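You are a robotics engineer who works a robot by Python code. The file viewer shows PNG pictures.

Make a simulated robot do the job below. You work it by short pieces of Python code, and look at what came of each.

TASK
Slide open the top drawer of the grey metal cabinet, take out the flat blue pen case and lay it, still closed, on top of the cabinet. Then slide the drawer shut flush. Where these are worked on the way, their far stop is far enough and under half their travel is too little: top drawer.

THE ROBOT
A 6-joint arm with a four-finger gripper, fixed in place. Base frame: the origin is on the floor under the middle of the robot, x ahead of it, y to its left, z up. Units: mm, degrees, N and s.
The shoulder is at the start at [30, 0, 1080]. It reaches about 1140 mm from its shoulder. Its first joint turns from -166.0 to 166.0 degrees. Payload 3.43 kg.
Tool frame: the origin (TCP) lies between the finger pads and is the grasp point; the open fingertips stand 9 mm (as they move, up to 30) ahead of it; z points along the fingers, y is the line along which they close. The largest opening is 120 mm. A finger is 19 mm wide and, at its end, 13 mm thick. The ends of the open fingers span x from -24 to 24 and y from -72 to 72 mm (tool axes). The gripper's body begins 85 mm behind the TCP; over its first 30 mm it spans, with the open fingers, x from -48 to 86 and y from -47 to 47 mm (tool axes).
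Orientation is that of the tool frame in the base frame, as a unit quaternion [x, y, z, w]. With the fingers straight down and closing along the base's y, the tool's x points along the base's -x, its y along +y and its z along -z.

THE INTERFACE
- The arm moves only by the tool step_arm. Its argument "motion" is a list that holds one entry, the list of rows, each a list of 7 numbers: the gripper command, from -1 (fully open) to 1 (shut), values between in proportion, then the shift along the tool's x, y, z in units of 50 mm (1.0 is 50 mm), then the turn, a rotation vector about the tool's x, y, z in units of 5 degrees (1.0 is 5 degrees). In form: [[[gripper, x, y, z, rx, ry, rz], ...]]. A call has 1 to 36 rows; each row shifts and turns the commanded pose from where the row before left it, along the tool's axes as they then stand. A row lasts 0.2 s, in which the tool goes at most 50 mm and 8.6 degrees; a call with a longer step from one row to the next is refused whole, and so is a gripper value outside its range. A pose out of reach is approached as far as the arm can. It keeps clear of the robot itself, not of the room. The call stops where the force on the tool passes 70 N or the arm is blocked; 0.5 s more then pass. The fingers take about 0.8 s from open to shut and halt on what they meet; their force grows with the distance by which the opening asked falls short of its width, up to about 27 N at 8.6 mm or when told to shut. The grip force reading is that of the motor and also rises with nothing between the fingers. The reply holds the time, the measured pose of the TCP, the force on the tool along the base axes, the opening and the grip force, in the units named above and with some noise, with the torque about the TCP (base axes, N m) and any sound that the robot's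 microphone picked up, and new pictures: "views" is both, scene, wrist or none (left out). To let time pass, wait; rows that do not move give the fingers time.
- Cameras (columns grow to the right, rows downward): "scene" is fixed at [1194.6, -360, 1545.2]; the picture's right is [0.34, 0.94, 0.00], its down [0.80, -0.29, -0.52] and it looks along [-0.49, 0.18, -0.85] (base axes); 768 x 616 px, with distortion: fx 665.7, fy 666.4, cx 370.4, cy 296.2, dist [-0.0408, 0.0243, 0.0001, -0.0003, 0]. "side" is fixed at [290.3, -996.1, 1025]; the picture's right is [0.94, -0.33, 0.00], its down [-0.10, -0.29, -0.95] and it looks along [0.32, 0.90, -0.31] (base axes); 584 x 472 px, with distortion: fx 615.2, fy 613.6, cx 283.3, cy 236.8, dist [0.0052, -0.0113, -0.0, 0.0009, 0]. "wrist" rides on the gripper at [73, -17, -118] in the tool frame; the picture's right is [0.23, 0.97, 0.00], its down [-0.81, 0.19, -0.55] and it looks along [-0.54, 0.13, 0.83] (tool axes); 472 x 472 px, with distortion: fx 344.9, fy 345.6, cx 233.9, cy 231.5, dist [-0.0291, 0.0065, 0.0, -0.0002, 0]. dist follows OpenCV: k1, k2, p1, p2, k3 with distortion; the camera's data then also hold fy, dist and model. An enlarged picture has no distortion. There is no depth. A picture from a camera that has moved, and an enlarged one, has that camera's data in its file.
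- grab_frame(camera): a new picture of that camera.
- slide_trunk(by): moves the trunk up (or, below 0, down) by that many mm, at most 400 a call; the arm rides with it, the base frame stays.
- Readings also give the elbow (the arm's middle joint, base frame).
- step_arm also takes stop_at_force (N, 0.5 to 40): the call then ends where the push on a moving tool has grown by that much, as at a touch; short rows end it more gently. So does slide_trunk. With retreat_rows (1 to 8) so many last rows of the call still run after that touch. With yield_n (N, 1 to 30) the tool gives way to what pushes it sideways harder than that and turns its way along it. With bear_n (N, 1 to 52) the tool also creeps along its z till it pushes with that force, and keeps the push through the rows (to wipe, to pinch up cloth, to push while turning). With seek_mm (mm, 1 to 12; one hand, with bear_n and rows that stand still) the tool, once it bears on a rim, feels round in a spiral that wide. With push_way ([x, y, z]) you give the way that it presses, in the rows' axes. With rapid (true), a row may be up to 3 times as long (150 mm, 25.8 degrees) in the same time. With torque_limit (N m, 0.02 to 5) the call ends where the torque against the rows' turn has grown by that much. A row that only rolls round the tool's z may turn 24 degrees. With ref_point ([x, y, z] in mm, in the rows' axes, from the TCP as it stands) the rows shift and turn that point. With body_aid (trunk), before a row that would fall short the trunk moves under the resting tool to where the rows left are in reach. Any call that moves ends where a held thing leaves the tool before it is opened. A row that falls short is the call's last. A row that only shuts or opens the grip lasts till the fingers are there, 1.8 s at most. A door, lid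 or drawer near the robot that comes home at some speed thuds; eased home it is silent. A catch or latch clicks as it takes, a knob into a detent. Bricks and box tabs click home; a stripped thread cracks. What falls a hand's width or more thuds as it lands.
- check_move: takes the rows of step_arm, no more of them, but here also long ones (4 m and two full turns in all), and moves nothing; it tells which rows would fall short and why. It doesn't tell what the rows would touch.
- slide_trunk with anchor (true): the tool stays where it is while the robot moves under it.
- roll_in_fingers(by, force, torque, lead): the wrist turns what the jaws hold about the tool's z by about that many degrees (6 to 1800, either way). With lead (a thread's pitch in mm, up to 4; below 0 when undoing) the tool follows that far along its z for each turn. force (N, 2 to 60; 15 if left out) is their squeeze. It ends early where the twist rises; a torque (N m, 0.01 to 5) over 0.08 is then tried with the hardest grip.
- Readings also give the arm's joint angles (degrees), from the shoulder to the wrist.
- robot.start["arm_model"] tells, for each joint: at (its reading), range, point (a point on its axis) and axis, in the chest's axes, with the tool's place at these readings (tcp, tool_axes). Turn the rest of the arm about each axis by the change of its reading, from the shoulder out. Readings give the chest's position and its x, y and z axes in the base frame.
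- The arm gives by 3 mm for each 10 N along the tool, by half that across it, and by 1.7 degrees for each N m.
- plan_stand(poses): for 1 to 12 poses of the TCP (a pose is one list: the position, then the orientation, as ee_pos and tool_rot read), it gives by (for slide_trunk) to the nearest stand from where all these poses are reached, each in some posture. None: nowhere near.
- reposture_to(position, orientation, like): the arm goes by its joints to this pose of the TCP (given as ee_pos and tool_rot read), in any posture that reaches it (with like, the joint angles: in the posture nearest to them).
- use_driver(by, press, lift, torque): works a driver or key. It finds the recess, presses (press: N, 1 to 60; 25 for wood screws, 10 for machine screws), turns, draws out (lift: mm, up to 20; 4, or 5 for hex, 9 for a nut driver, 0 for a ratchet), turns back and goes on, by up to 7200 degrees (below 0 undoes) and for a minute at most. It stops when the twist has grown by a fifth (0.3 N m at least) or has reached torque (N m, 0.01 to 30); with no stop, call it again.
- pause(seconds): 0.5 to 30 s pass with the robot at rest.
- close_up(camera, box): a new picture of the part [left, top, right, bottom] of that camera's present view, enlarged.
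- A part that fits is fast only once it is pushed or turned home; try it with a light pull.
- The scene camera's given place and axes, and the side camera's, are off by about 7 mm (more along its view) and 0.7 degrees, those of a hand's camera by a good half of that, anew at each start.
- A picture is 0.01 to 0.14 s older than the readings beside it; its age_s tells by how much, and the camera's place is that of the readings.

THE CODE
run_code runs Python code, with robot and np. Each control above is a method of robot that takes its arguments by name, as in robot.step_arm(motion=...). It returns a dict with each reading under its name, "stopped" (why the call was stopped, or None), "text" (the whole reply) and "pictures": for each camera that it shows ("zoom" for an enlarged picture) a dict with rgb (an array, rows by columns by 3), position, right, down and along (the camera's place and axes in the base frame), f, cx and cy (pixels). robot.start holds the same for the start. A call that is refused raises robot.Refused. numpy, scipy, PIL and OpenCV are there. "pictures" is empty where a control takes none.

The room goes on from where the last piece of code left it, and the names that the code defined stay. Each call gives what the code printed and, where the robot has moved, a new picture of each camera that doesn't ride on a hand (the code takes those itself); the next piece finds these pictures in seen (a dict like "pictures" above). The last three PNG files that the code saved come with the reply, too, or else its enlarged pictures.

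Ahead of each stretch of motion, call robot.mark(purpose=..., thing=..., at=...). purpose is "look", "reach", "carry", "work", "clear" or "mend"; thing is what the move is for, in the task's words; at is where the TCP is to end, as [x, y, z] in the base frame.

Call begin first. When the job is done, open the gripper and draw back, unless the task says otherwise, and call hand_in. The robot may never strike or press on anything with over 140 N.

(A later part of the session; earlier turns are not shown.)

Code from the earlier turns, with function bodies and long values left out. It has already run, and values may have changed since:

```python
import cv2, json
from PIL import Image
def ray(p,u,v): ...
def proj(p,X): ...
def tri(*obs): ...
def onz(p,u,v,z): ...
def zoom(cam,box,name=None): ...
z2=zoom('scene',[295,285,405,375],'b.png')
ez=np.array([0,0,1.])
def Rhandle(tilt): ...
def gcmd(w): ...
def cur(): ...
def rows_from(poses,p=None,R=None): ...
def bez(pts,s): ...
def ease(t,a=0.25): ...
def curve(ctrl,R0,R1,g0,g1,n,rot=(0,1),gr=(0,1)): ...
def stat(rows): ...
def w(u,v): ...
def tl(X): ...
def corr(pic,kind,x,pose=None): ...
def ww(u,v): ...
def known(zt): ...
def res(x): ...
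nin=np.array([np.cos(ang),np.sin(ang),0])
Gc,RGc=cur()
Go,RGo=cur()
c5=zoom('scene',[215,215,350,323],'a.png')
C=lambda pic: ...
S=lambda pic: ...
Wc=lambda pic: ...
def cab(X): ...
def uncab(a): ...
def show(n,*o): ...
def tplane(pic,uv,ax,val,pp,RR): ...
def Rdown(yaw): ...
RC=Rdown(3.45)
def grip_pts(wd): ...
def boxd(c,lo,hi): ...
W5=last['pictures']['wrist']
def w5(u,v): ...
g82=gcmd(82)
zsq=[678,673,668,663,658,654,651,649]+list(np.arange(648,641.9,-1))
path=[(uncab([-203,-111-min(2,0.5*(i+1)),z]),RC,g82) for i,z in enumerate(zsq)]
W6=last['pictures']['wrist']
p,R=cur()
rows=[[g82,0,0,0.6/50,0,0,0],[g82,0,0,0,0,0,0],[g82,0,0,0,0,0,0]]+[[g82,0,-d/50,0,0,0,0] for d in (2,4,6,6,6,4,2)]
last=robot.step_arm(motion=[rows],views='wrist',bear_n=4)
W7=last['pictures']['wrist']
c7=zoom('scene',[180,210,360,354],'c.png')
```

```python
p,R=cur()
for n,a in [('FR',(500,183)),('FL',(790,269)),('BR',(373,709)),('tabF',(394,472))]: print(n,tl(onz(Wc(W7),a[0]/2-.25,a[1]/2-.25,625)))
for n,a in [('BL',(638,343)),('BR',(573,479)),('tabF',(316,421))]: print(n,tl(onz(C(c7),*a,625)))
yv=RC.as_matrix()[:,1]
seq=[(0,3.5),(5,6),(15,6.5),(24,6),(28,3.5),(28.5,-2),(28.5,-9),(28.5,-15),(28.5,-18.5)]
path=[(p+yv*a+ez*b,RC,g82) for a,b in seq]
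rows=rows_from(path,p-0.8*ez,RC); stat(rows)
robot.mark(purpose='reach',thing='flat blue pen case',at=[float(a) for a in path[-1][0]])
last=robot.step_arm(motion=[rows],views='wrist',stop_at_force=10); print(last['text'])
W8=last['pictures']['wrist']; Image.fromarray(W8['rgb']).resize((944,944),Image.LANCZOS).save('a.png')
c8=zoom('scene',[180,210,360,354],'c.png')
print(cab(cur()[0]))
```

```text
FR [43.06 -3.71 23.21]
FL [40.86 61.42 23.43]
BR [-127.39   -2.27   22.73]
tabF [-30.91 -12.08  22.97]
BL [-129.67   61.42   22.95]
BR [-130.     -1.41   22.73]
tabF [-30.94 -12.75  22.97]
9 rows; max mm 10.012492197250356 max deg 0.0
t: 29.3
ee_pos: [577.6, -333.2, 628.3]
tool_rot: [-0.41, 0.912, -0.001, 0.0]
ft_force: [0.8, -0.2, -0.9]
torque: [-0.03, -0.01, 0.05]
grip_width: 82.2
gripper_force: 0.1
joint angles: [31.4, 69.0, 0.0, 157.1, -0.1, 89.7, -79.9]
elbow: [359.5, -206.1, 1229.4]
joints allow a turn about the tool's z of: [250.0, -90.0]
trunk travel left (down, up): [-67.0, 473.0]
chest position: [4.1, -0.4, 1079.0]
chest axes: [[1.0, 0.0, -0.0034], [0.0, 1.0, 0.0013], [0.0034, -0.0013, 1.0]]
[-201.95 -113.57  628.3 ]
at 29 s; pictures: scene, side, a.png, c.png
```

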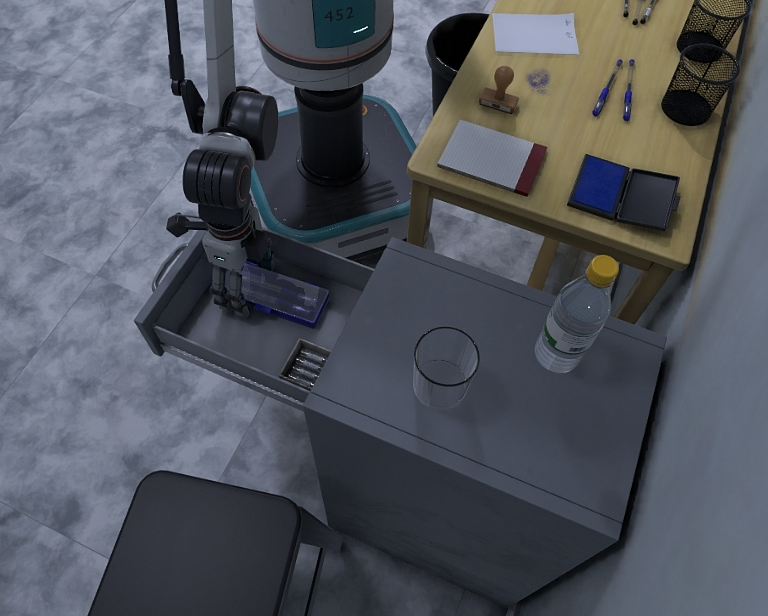

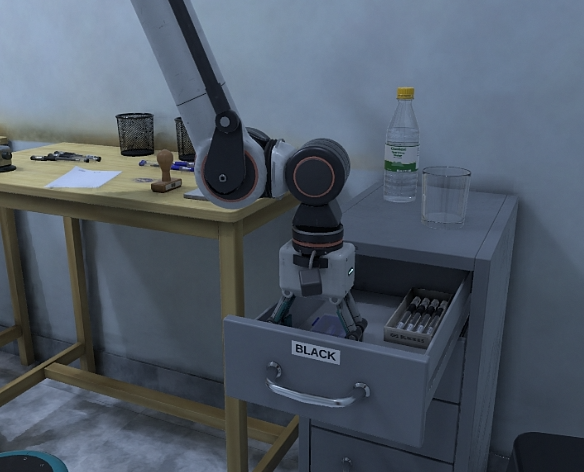

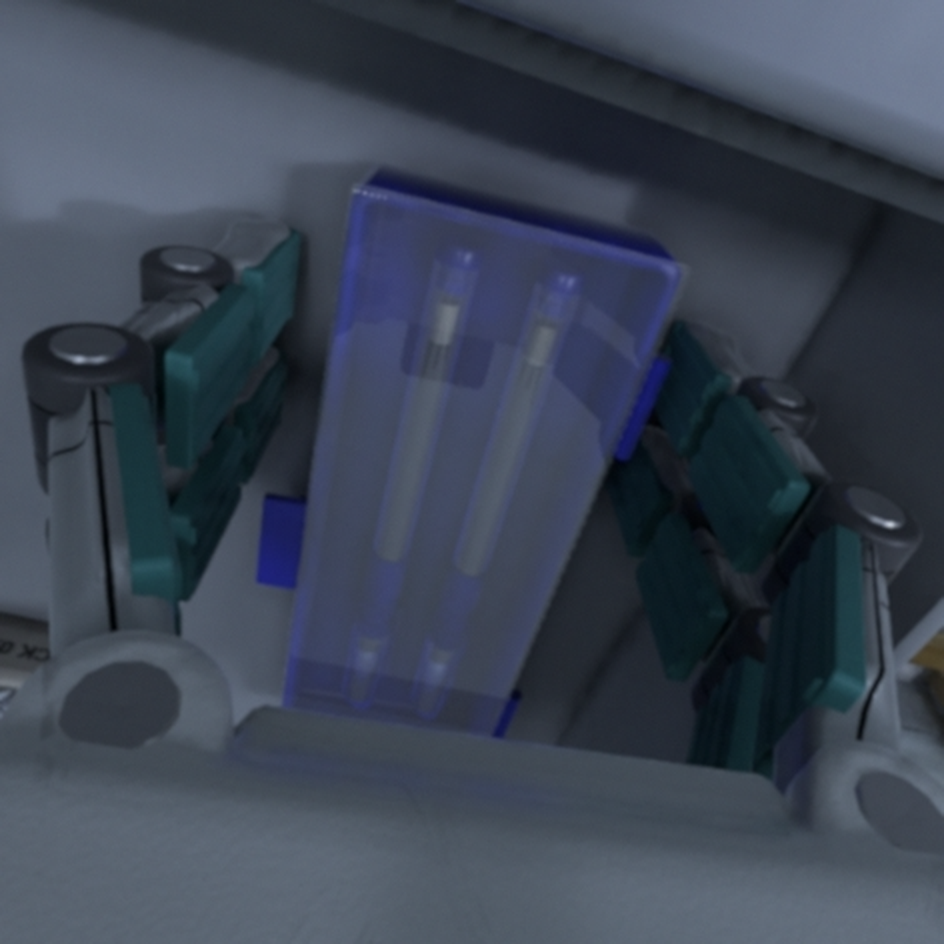

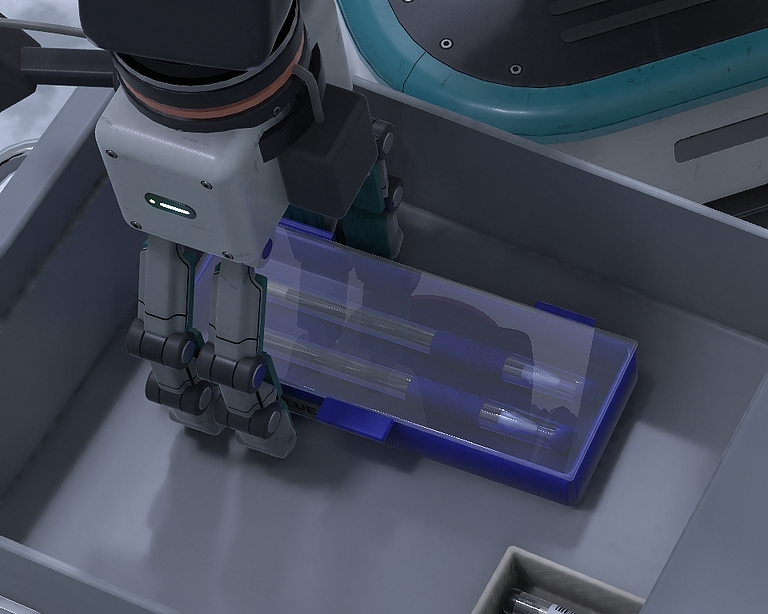

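```python
gH=gcmd(54)
last=robot.step_arm(motion=[[[gH,0,0,0,0,0,0],[gH,0,0,0,0,0,0]]],views='wrist'); print(last['text'])
W9=last['pictures']['wrist']; Image.fromarray(W9['rgb']).resize((944,944),Image.LANCZOS).save('a.png')
c9=zoom('scene',[180,210,360,354],'c.png')
print(cab(cur()[0]))
```

```text
t: 30.1
ee_pos: [577.4, -332.9, 627.9]
tool_rot: [-0.41, 0.912, -0.001, 0.0]
ft_force: [-0.2, 0.5, 0.8]
mean force: [0.08, -0.01, 0.13]
torque: [-0.03, 0.0, 0.02]
grip_width: 67.7
gripper_force: 27.3
joint angles: [31.4, 69.0, 0.0, 157.2, -0.1, 89.7, -79.8]
elbow: [360.7, -202.8, 1226.9]
joints allow a turn about the tool's z of: [250.0, -90.0]
trunk travel left (down, up): [-67.0, 473.0]
chest position: [4.0, -0.4, 1079.0]
chest axes: [[1.0, 0.0, -0.0034], [0.0, 1.0, 0.0013], [0.0034, -0.0013, 1.0]]
[-201.88 -113.22  627.9 ]
at 30 s; pictures: scene, side, a.png, c.png
```

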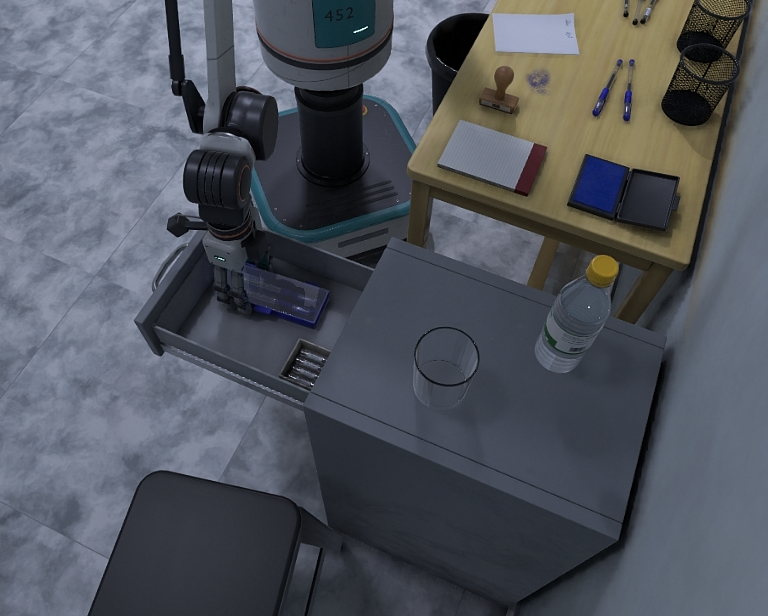

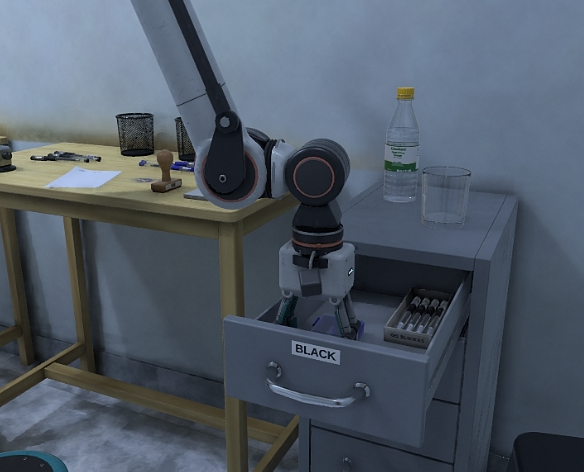

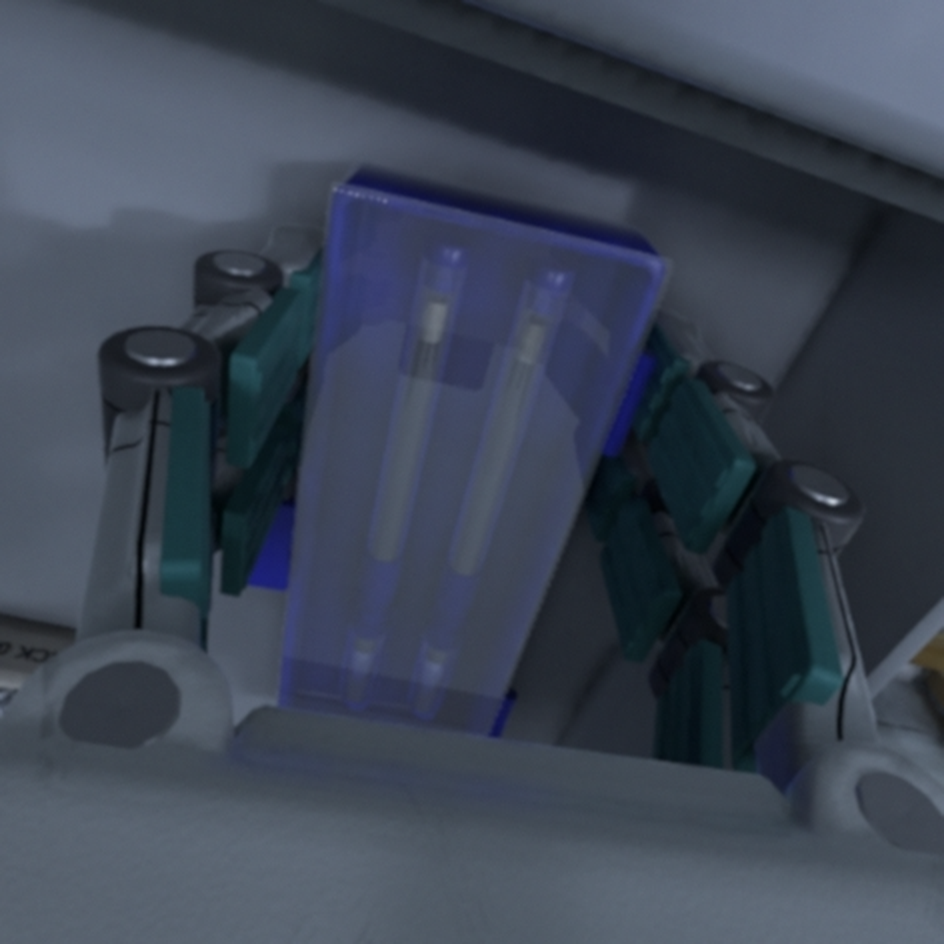

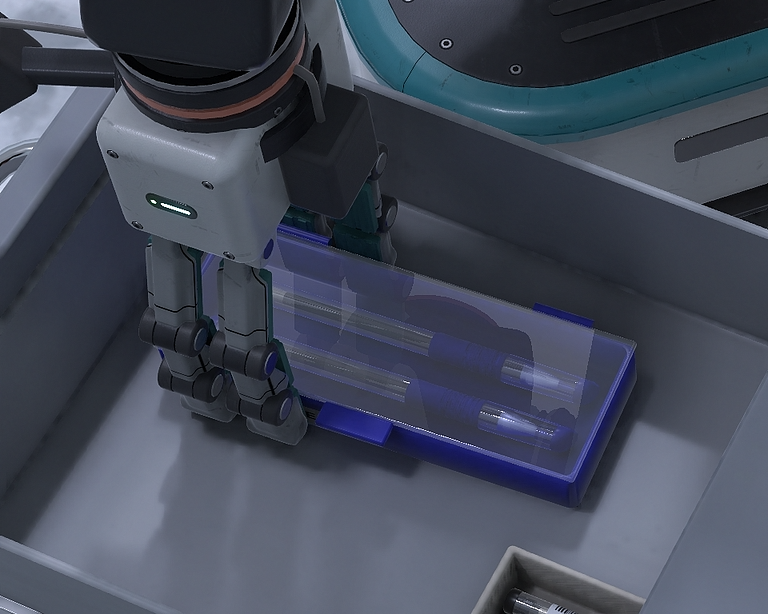

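```python
pG,RG=cur()
place=uncab([68,-78,746])
robot.mark(purpose='carry',thing='flat blue pen case',at=[float(a) for a in place])
path=curve([pG,pG+45*ez],RC,RC,gH,gH,5)
rows=rows_from(path,pG,RC); stat(rows)
last=robot.step_arm(motion=[rows],views='wrist'); print(last['text'])
W10=last['pictures']['wrist']; Image.fromarray(W10['rgb']).resize((944,944),Image.LANCZOS).save('a.png')
c10=zoom('scene',[180,190,360,334],'c.png'); s10=zoom('side',[255,245,385,350],'b.png')
print(cab(cur()[0]))
```

```text
5 rows; max mm 11.999999999999773 max deg 0.0
t: 31.3
ee_pos: [575.5, -333.6, 674.2]
tool_rot: [-0.41, 0.912, 0.0, -0.001]
ft_force: [-0.9, -0.3, -1.0]
torque: [-0.03, 0.04, -0.05]
grip_width: 67.7
gripper_force: 26.9
joint angles: [31.5, 63.3, 0.0, 154.5, -0.1, 89.8, -79.9]
elbow: [345.8, -193.8, 1267.1]
joints allow a turn about the tool's z of: [250.0, -90.0]
trunk travel left (down, up): [-67.0, 473.0]
chest position: [3.9, -0.3, 1079.0]
chest axes: [[1.0, 0.0, -0.0033], [0.0, 1.0, 0.0012], [0.0033, -0.0012, 1.0]]
[-203.72 -112.36  674.2 ]
at 31 s; pictures: scene, side, a.png, c.png, b.png
```

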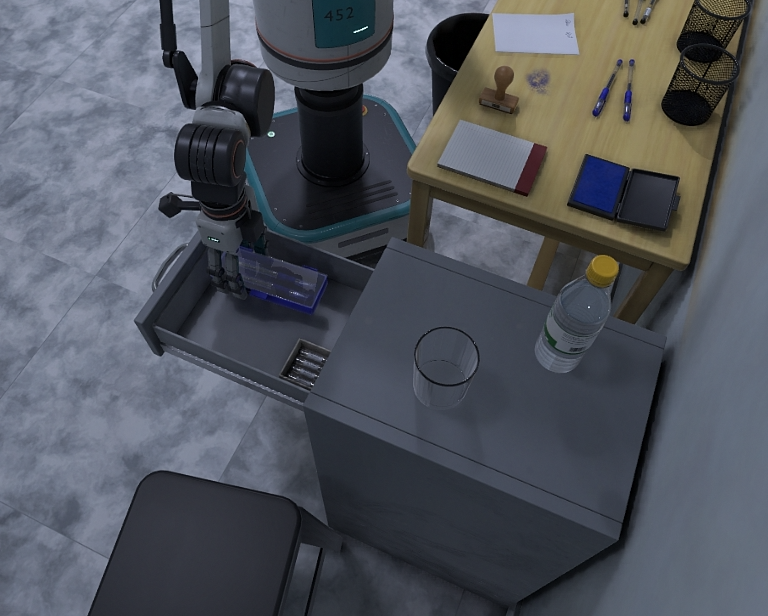

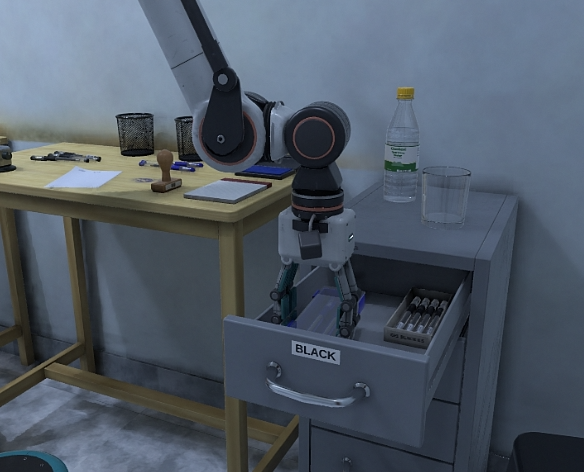

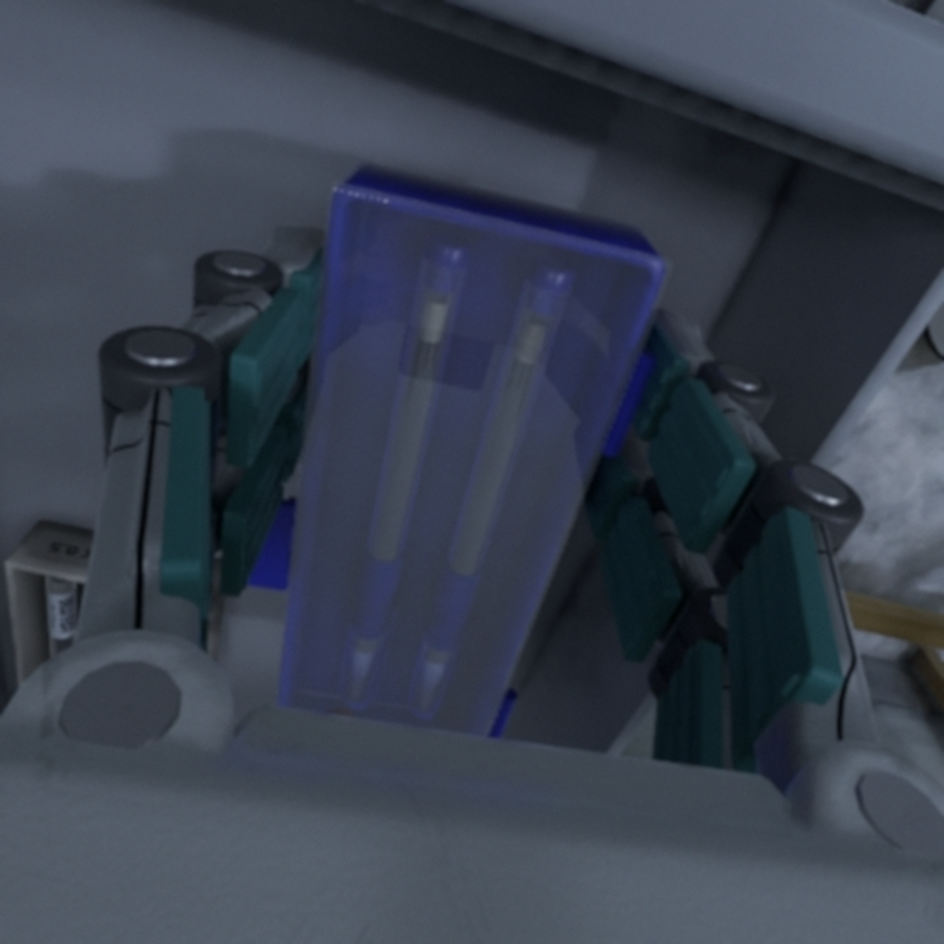

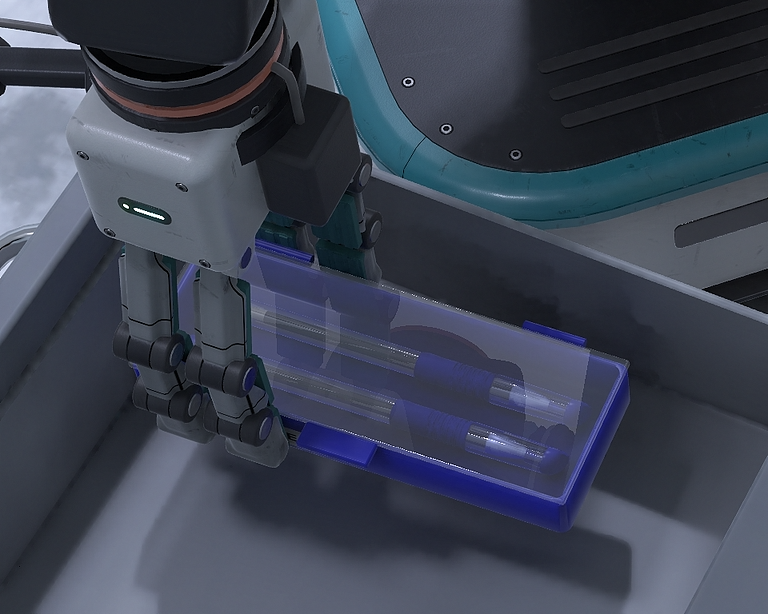

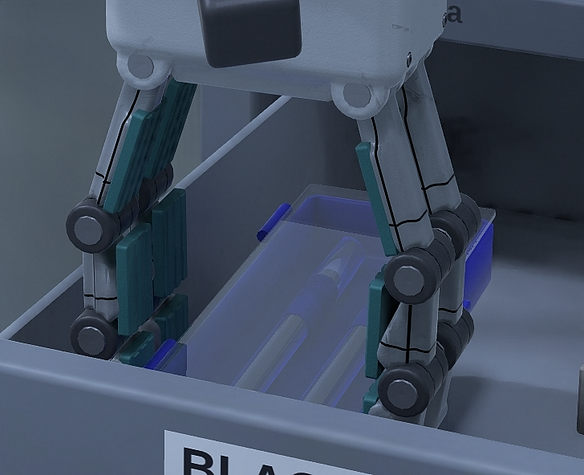

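```python
p,R=cur(); RP=Rdown(0)
above=uncab([68,-78,757])
path=curve([p,uncab([-206,-112,835]),uncab([-130,-85,790]),uncab([68,-78,815]),above],RC,RP,gH,gH,17,rot=(0.1,0.8))
cp=np.array([[x,y,z] for x in np.linspace(-130,44,12) for y in (-45,36) for z in (2,29)])
mind=[]
for q,S_,g in path:
    c=np.array([cab(a) for a in q+S_.apply(cp)]); mind.append(round(boxd(c,[0,-298,0],[416,0,719])))
print([tuple(cab(q).round()[[0,2]].tolist()) for q,_,_ in path],mind)
assert min(mind[:12])>20
rows=rows_from(path,p,RC); stat(rows)
last=robot.step_arm(motion=[rows]); print(last['text'])
assert last['stopped'] is None
p,R=cur(); print(cab(p))
rows=[[gH,0,0,d/50,0,0,0] for d in [3,2.5,2,1.5]+[1]*8]
last=robot.step_arm(motion=[rows],views='wrist',stop_at_force=3); print(last['text'])
W11=last['pictures']['wrist']; Image.fromarray(W11['rgb']).resize((944,944),Image.LANCZOS).save('a.png')
c11=zoom('scene',[350,200,570,376],'c.png'); s11=zoom('side',[300,150,430,255],'b.png')
print(cab(cur()[0]))
```

```text
[(-204.0, 678.0), (-204.0, 688.0), (-203.0, 705.0), (-199.0, 729.0), (-190.0, 756.0), (-170.0, 777.0), (-145.0, 790.0), (-117.0, 796.0), (-88.0, 798.0), (-59.0, 799.0), (-30.0, 797.0), (-1.0, 794.0), (28.0, 788.0), (50.0, 780.0), (64.0, 770.0), (68.0, 760.0), (68.0, 757.0)] [71, 71, 70, 67, 58, 48, 44, 48, 50, 51, 49, 46, 40, 32, 22, 12, 9]
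17 rows; max mm 29.199154187233272 max deg 0.38655462184874456
t: 35.0
ee_pos: [744.4, -115.7, 755.5]
tool_rot: [-0.383, 0.924, -0.001, -0.002]
ft_force: [0.9, 0.2, -1.1]
torque: [-0.05, 0.08, -0.02]
grip_width: 67.7
gripper_force: 27.3
joint angles: [9.2, 60.4, 0.0, 137.5, -0.2, 89.9, -54.3]
elbow: [384.9, -59.5, 1287.9]
joints allow a turn about the tool's z of: [220.0, -110.0]
trunk travel left (down, up): [-67.0, 473.0]
chest position: [4.6, -0.0, 1080.1]
chest axes: [[1.0, 0.0, -0.0042], [0.0, 1.0, 0.0], [0.0042, 0.0, 1.0]]
[ 69.85 -78.19 755.5 ]
t: 36.5
ee_pos: [744.8, -117.4, 750.6]
tool_rot: [-0.383, 0.924, 0.0, -0.002]
ft_force: [0.4, -0.3, -0.5]
torque: [0.02, -0.04, 0.03]
grip_width: 67.7
gripper_force: 26.7
joint angles: [9.3, 60.9, 0.0, 137.9, -0.2, 89.9, -54.4]
elbow: [389.4, -58.7, 1280.9]
joints allow a turn about the tool's z of: [220.0, -110.0]
trunk travel left (down, up): [-67.0, 473.0]
chest position: [4.5, -0.0, 1080.1]
chest axes: [[1.0, 0.0, -0.0041], [0.0, 1.0, 0.0], [0.0041, 0.0, 1.0]]
stopped in row 5: the force on the tool changed by as much as was asked; the commanded pose now lies on the row's line, as far along as the tool got
[ 68.93 -79.68 750.6 ]
at 36 s; pictures: scene, side, a.png, c.png, b.png
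```

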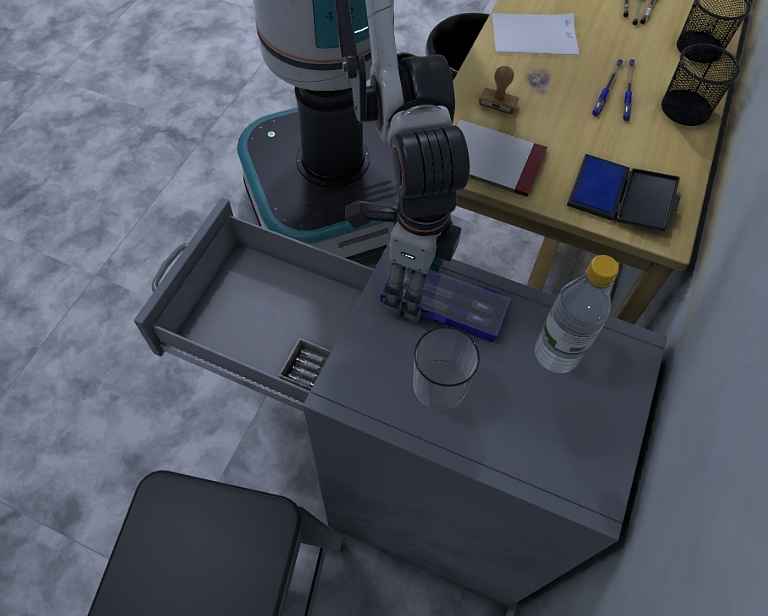

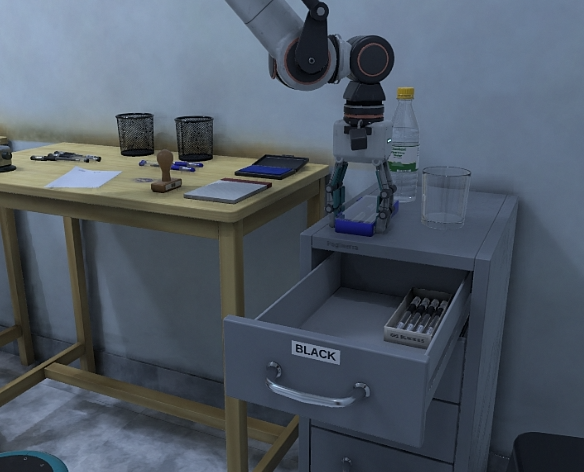

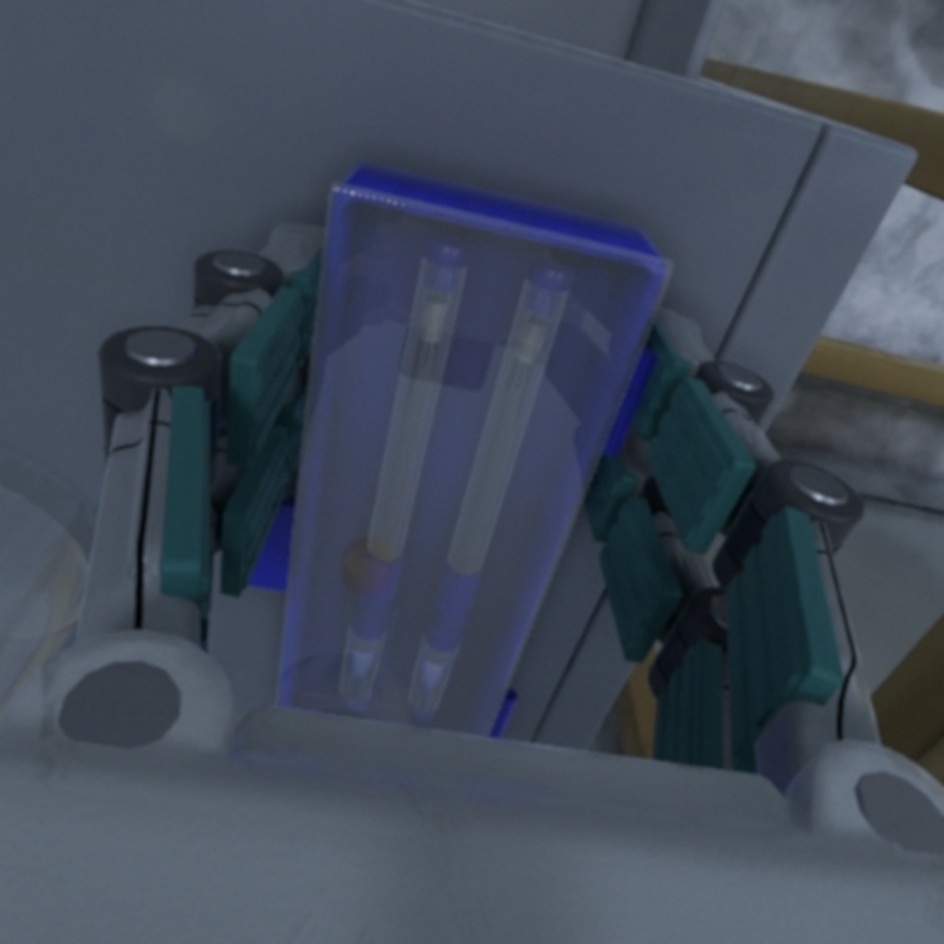

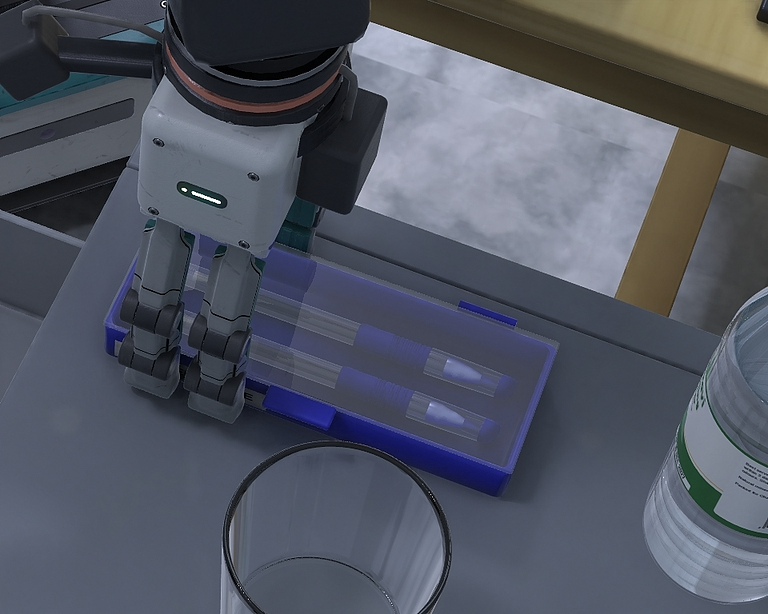

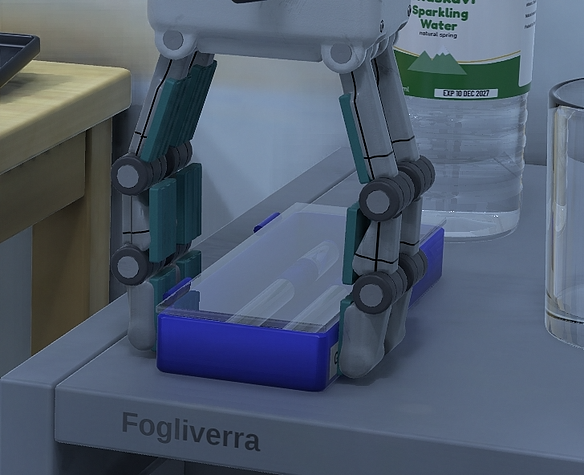

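```python
p,R=cur(); g84=gcmd(84)
up=p+42*ez-4*nin
zt=RGo.as_matrix()[:,2]
preo=Go-38*zt
def mkB(p,R): return curve([p,p+55*ez-40*nin,uncab([-330,-135,830]),preo-115*zt+25*ez,preo],R,RGo,g84,gcmd(38),20,rot=(0.08,0.88),gr=(0.15,0.7))
for q,S_,g in mkB(up,R):
    c=np.array([cab(a) for a in q+S_.apply(grip_pts((1-g)*60))])
    ds=[round(boxd(c,*b)) for b in [([-290,-273,585],[-272,-23,696]),([-342,-210,638],[-290,-85,655]),([0,-298,0],[416,0,721]),([110,-243,720],[195,-158,812]),([25,-125,720],[200,-45,747])]]
    print(cab(q),ds); assert min(ds)>12
stat(rows_from(mkB(up,R),up,R))
pathA=[(p-0.7*ez,R,gH),(p-0.7*ez,R,g84)]+curve([p,p+25*ez,up],R,R,g84,g84,4)
chk=robot.check_move(motion=[rows_from(pathA+mkB(up,R))])['text']; print(chk); assert 'every row' in chk
robot.mark(purpose='clear',thing='flat blue pen case',at=[float(a) for a in up])
last=robot.step_arm(motion=[rows_from(pathA)],views='wrist'); print(last['text'])
assert last['stopped'] is None and last['grip_width']>80
Image.fromarray(last['pictures']['wrist']['rgb']).resize((944,944),Image.LANCZOS).save('b.png')
p,R=cur()
robot.mark(purpose='reach',thing='handle of the top drawer',at=[float(a) for a in Go])
last=robot.step_arm(motion=[rows_from(mkB(p,R))],views='wrist'); print(last['text'])
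W12=last['pictures']['wrist']; Image.fromarray(W12['rgb']).resize((944,944),Image.LANCZOS).save('a.png')
c12=zoom('scene',[70,180,250,324],'c.png')
```

```text
[ 62.49 -79.73 795.43] [295, 335, 49, 28, 23]
[ 53.45 -80.37 801.99] [292, 333, 56, 36, 30]
[ 36.26 -82.14 809.1 ] [284, 326, 63, 51, 37]
[ 10.98 -85.18 815.18] [266, 305, 68, 79, 43]
[-22.13 -89.45 819.61] [237, 273, 71, 116, 54]
[-59.15 -94.42 821.88] [202, 238, 85, 154, 75]
[-96.22 -99.51 822.16] [167, 205, 105, 186, 101]
[-133.27 -104.65  820.84] [134, 175, 127, 212, 130]
[-170.22 -109.83  818.03] [105, 148, 153, 240, 161]
[-207.03 -115.03  813.72] [82, 126, 182, 272, 193]
[-243.61 -120.23  807.77] [67, 110, 214, 306, 228]
[-279.81 -125.44  799.86] [60, 100, 246, 343, 263]
[-315.35 -130.65  789.37] [61, 91, 280, 380, 299]
[-349.5  -135.86  775.06] [70, 79, 312, 416, 334]
[-379.82 -141.    753.99] [81, 69, 341, 448, 366]
[-394.9  -144.98  724.9 ] [77, 59, 356, 466, 381]
[-389.5  -146.56  699.67] [62, 41, 350, 461, 376]
[-379.25 -146.95  684.06] [50, 28, 340, 451, 366]
[-371.81 -147.03  675.65] [43, 21, 333, 444, 359]
[-369.19 -147.03  672.99] [40, 18, 330, 442, 357]
20 rows; max mm 37.423566951827084 max deg 8.493358339944507
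every row is in reach
t: 38.6
ee_pos: [740.8, -120.0, 793.0]
tool_rot: [-0.383, 0.924, -0.001, -0.002]
ft_force: [-0.6, 0.0, 0.9]
torque: [-0.03, -0.03, 0.01]
grip_width: 83.7
gripper_force: 0.1
joint angles: [9.5, 56.3, 0.0, 135.0, -0.2, 90.0, -54.7]
elbow: [368.7, -56.0, 1311.1]
joints allow a turn about the tool's z of: [220.0, -110.0]
trunk travel left (down, up): [-67.0, 473.0]
chest position: [4.4, -0.1, 1080.1]
chest axes: [[1.0, 0.0, -0.004], [0.0, 1.0, 0.0], [0.004, 0.0, 1.0]]
t: 43.1
ee_pos: [484.2, -474.9, 668.9]
tool_rot: [0.34, 0.823, 0.421, 0.175]
ft_force: [-0.8, -0.3, -0.2]
torque: [0.03, 0.01, 0.01]
grip_width: 37.9
gripper_force: 0.1
joint angles: [62.9, 79.7, 0.0, 152.2, 52.8, 104.3, -11.0]
elbow: [211.3, -366.9, 1153.4]
joints allow a turn about the tool's z of: [180.0, -160.0]
trunk travel left (down, up): [-67.0, 473.0]
chest position: [1.8, -3.9, 1078.2]
chest axes: [[1.0, -0.0001, -0.0022], [0.0001, 1.0, 0.0027], [0.0022, -0.0027, 1.0]]
at 43 s; pictures: scene, side, b.png, a.png, c.png
```

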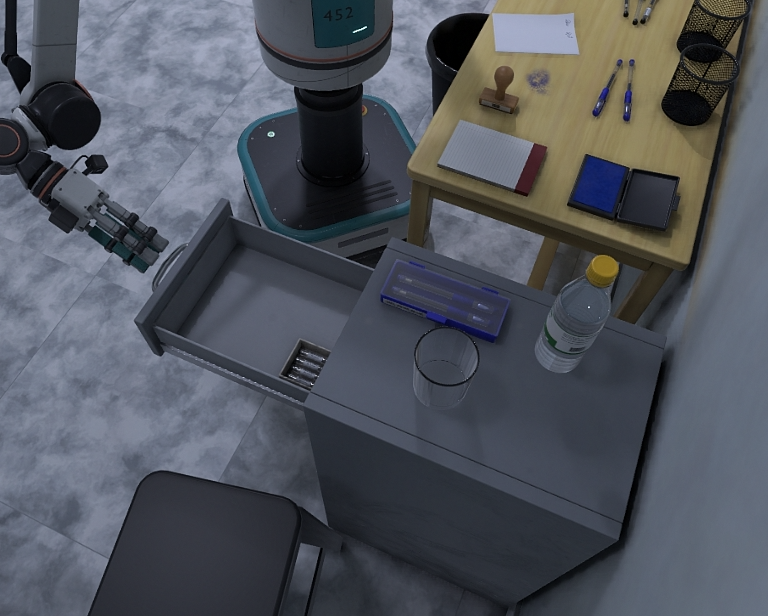

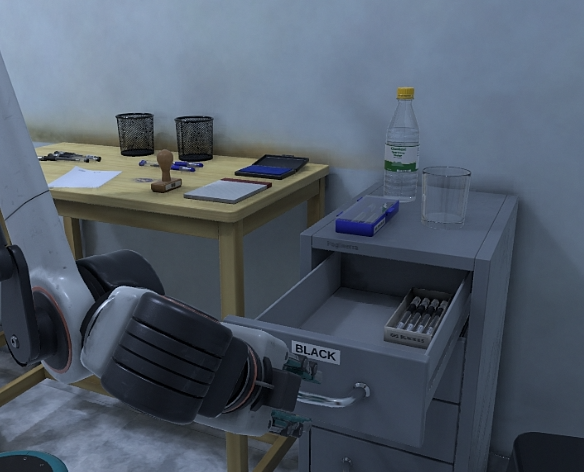

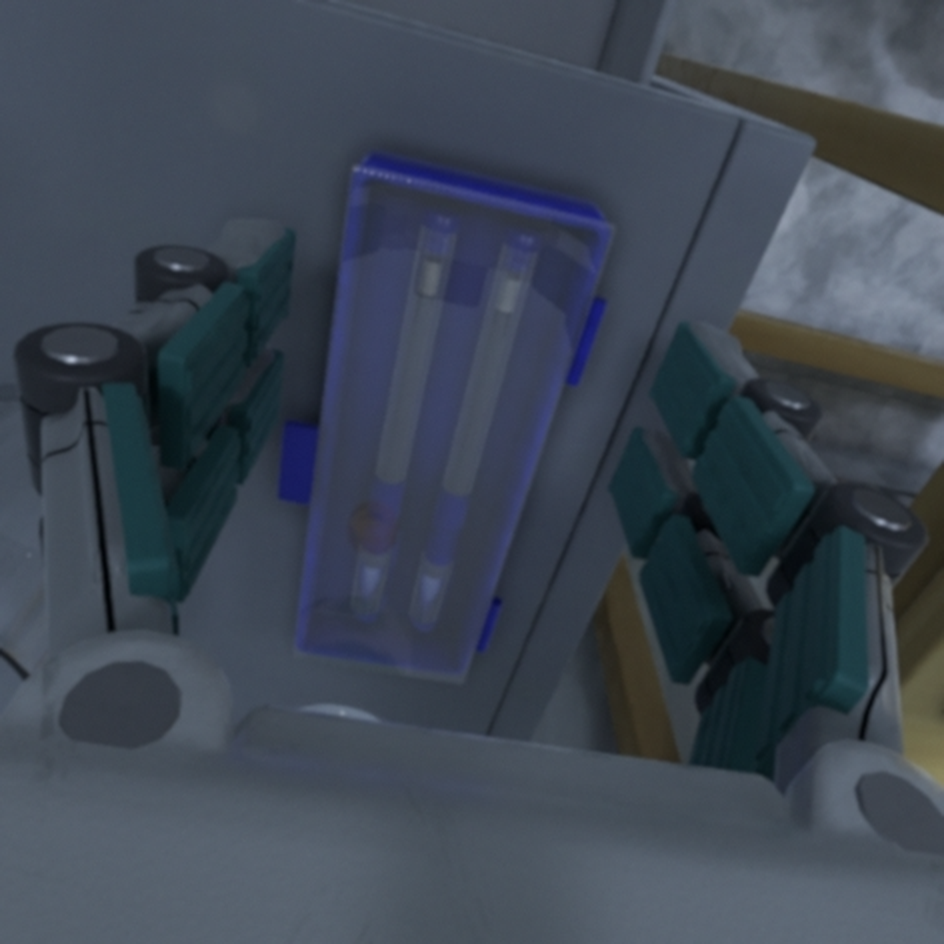

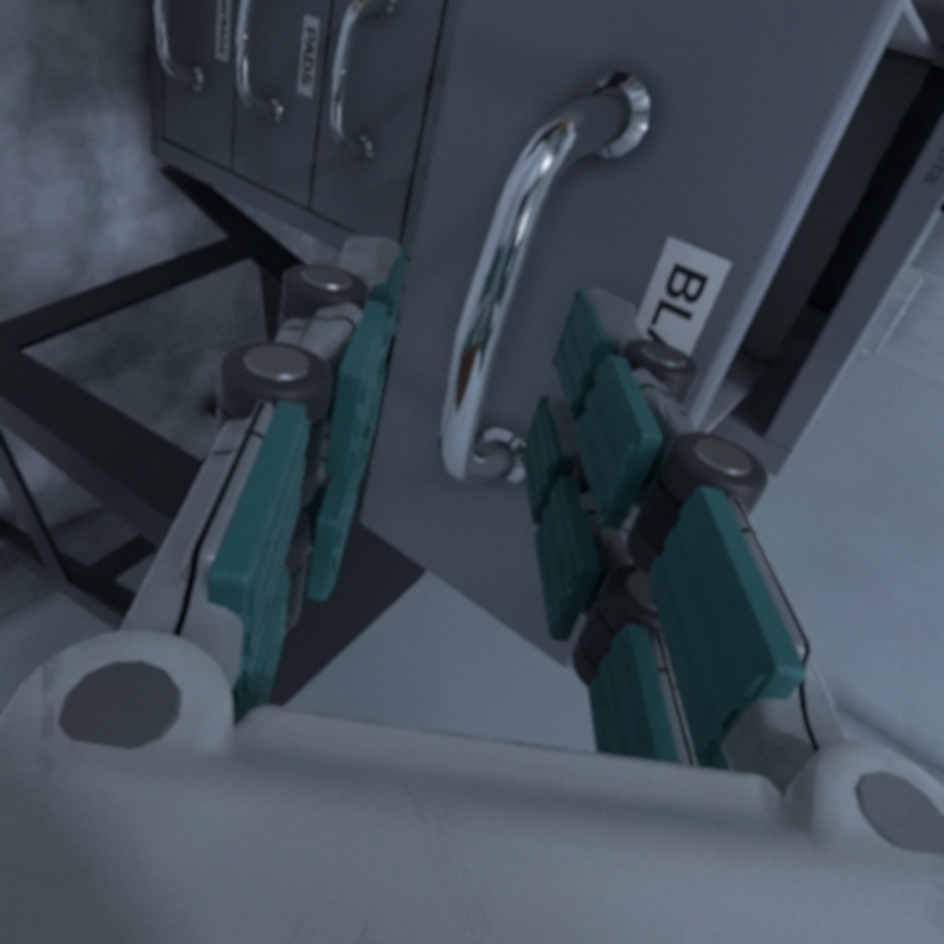

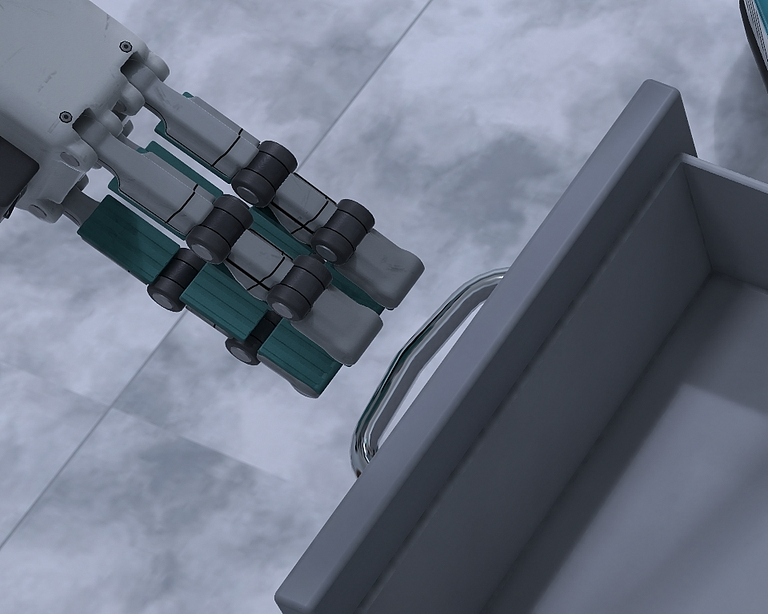

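```python
p,R=cur()
rows=rows_from(curve([p,Go-15*zt,Go],R,RGo,gcmd(38),gcmd(38),4))+[[1,0,0,0,0,0,0]]
last=robot.step_arm(motion=[rows]); print(last['text'])
assert last['stopped'] is None and 9<last['grip_width']<16 and np.linalg.norm(last['ft_force'])<15
p,R=cur(); print(p-Go)
robot.mark(purpose='work',thing='top drawer',at=[float(a) for a in Gc])
rows=rows_from(curve([p,p+272*nin],R,R,1,1,20)); stat(rows)
last=robot.step_arm(motion=[rows],yield_n=8); print(last['text'])
assert last['stopped'] is None
p,R=cur(); print('to go',(Gc-p)@nin)
ds=np.cumsum([3,3,3,2,2,1.5,1.5]+[1]*9)
last=robot.step_arm(motion=[rows_from([(p+d*nin,R,1) for d in ds])],stop_at_force=11,views='wrist'); print(last['text'])
p,R=cur(); print('to go',(Gc-p)@nin,p-Gc)
W13=last['pictures']['wrist']; Image.fromarray(W13['rgb']).resize((944,944),Image.LANCZOS).save('a.png')
s13=zoom('side',[280,180,480,342],'b.png'); c13=zoom('scene',[230,240,400,376],'c.png')
```

```text
t: 45.1
ee_pos: [504.9, -454.1, 651.7]
tool_rot: [0.34, 0.823, 0.42, 0.173]
ft_force: [-1.5, -1.2, -0.3]
torque: [-0.02, 0.05, -0.05]
grip_width: 12.4
gripper_force: 26.4
joint angles: [60.4, 81.2, 0.0, 154.2, 53.0, 102.4, -9.4]
elbow: [233.6, -358.9, 1144.2]
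joints allow a turn about the tool's z of: [180.0, -160.0]
trunk travel left (down, up): [-67.0, 473.0]
chest position: [2.2, -4.0, 1078.2]
chest axes: [[1.0, 0.0, -0.0025], [0.0, 1.0, 0.0028], [0.0025, -0.0028, 1.0]]
[-0.1 -0.6  1. ]
20 rows; max mm 18.13333333333338 max deg 0.0
t: 49.3
ee_pos: [696.7, -260.8, 651.8]
tool_rot: [0.34, 0.823, 0.42, 0.174]
ft_force: [-0.7, -2.6, 0.1]
torque: [-0.02, 0.04, -0.05]
grip_width: 12.4
gripper_force: 27.1
joint angles: [37.2, 80.1, 0.0, 157.1, 53.9, 83.5, 4.4]
elbow: [356.9, -247.1, 1148.6]
joints allow a turn about the tool's z of: [160.0, -170.0]
trunk travel left (down, up): [-67.0, 473.0]
chest position: [4.4, -1.0, 1079.9]
chest axes: [[1.0, 0.0, -0.0035], [0.0, 1.0, 0.0017], [0.0035, -0.0017, 1.0]]
to go 17.253132355814557
t: 52.6
ee_pos: [709.3, -247.7, 651.8]
tool_rot: [0.341, 0.822, 0.421, 0.174]
ft_force: [-1.6, -1.6, -0.1]
torque: [-0.02, -0.05, -0.12]
grip_width: 12.4
gripper_force: 26.6
joint angles: [35.7, 80.3, 0.0, 156.7, 53.9, 82.4, 5.3]
elbow: [363.1, -239.1, 1152.6]
joints allow a turn about the tool's z of: [160.0, -170.0]
trunk travel left (down, up): [-67.0, 473.0]
chest position: [4.5, -1.0, 1079.9]
chest axes: [[1.0, 0.0003, -0.0036], [-0.0003, 1.0, 0.0017], [0.0036, -0.0017, 1.0]]
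heard: click
stopped in row 14: the force on the tool changed by as much as was asked; the commanded pose now lies on the row's line, as far along as the tool got
to go -0.9201013089281009 [0.3 1.  1. ]
at 53 s; pictures: scene, side, a.png, b.png, c.png
```

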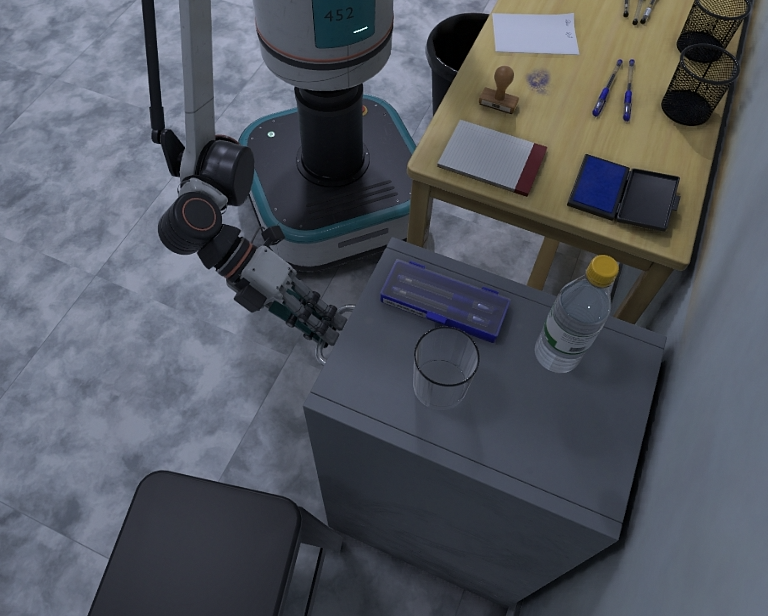

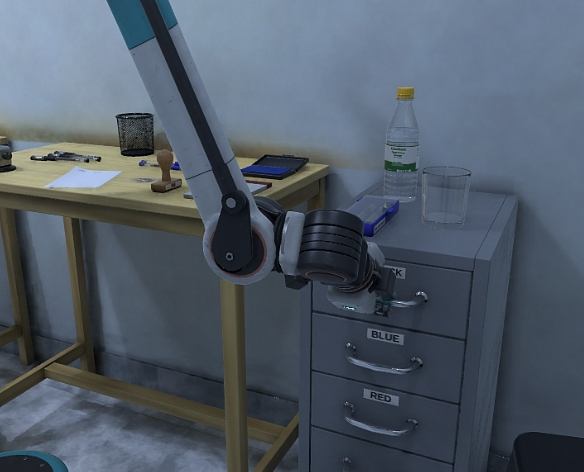

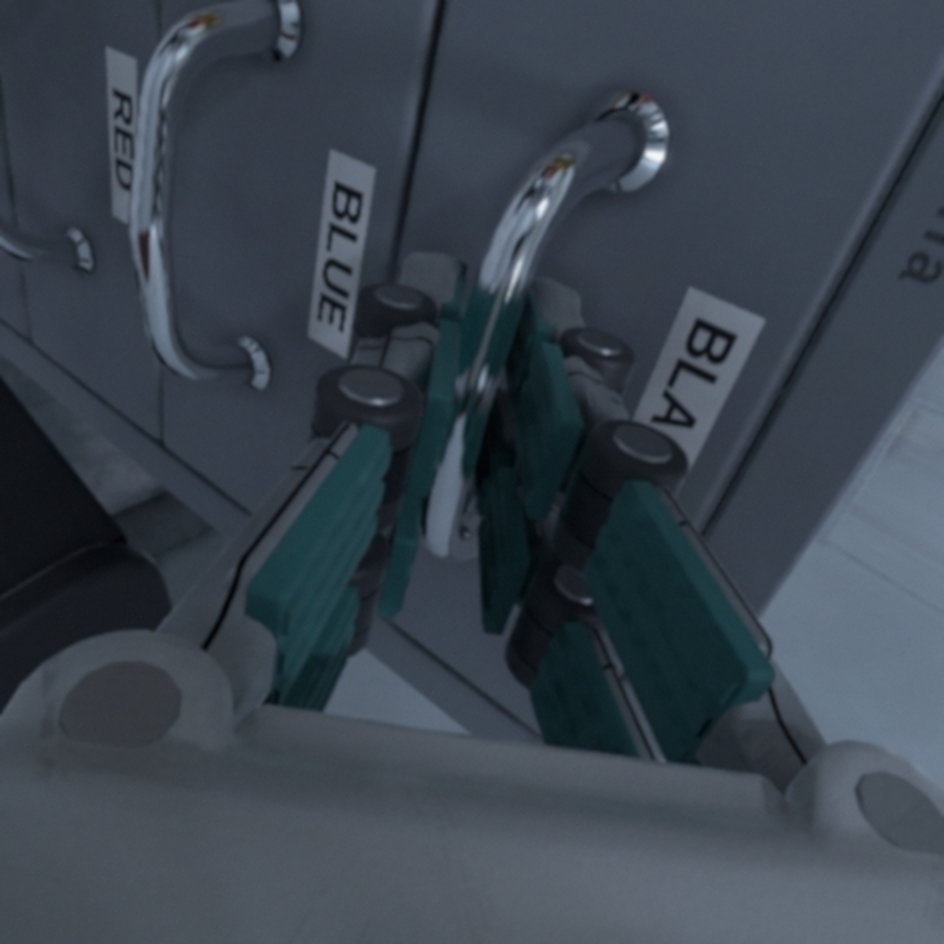

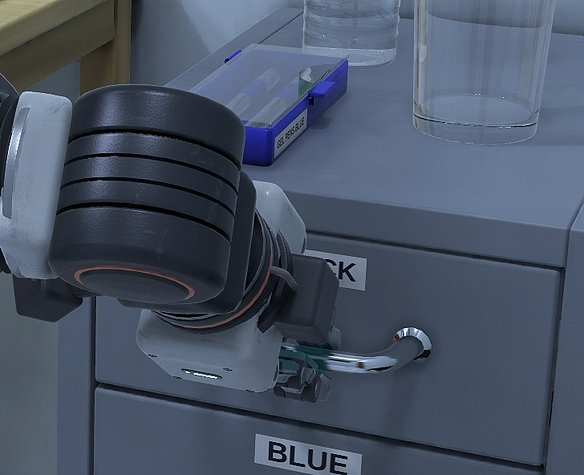

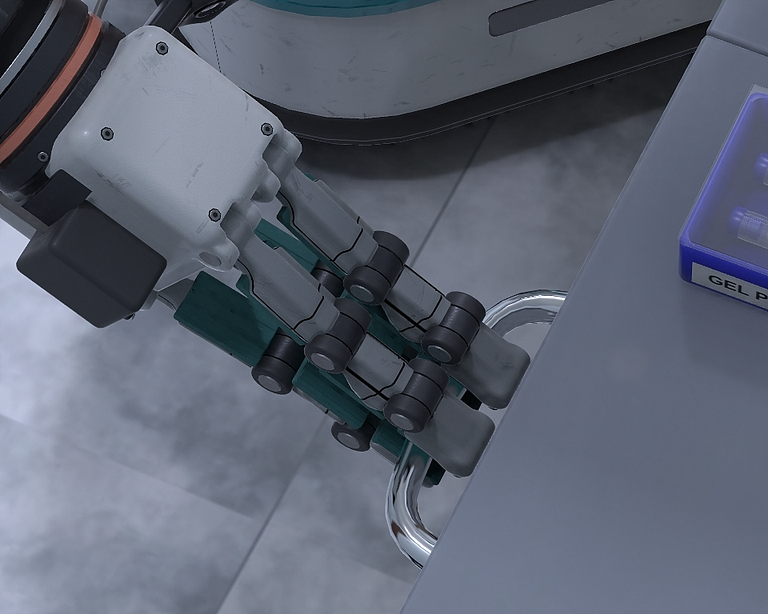

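```python
p,R=cur(); zt=R.as_matrix()[:,2]
end=p-170*zt+25*ez
robot.mark(purpose='clear',thing='handle of the top drawer',at=[float(a) for a in end])
path=[(p,R,gcmd(38))]+curve([p,p-90*zt,end],R,R,gcmd(38),-1,9,gr=(0.3,0.95))
last=robot.step_arm(motion=[rows_from(path)]); print(last['text'])
e1=zoom('side',[280,140,540,400],'a.png'); e2=zoom('scene',[290,220,680,560],'b.png'); e3=zoom('scene',[295,285,405,375],'c.png')
g=lambda a:cv2.cvtColor(a['rgb'],cv2.COLOR_RGB2GRAY).astype(np.float32)
m=cv2.matchTemplate(g(e3)[110:350,190:390],g(z2)[125:335,205:375],cv2.TM_CCOEFF_NORMED); print('handle shift px (0.27 mm each)',np.array(cv2.minMaxLoc(m)[3])-15,m.max())
```

```text
t: 55.5
ee_pos: [614.2, -345.6, 778.6]
tool_rot: [0.338, 0.823, 0.421, 0.174]
ft_force: [-0.1, -0.5, -0.7]
torque: [-0.07, -0.02, -0.01]
grip_width: 119.9
gripper_force: 0.2
joint angles: [47.6, 64.0, 0.0, 151.9, 54.1, 92.1, -1.9]
elbow: [281.7, -276.4, 1261.9]
joints allow a turn about the tool's z of: [170.0, -170.0]
trunk travel left (down, up): [-67.0, 473.0]
chest position: [2.8, -2.6, 1079.4]
chest axes: [[1.0, 0.0, -0.0029], [0.0, 1.0, 0.0019], [0.0029, -0.0019, 1.0]]
handle shift px (0.27 mm each) [0 0] 0.85249275
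at 56 s; pictures: scene, side, a.png, b.png, c.png
```

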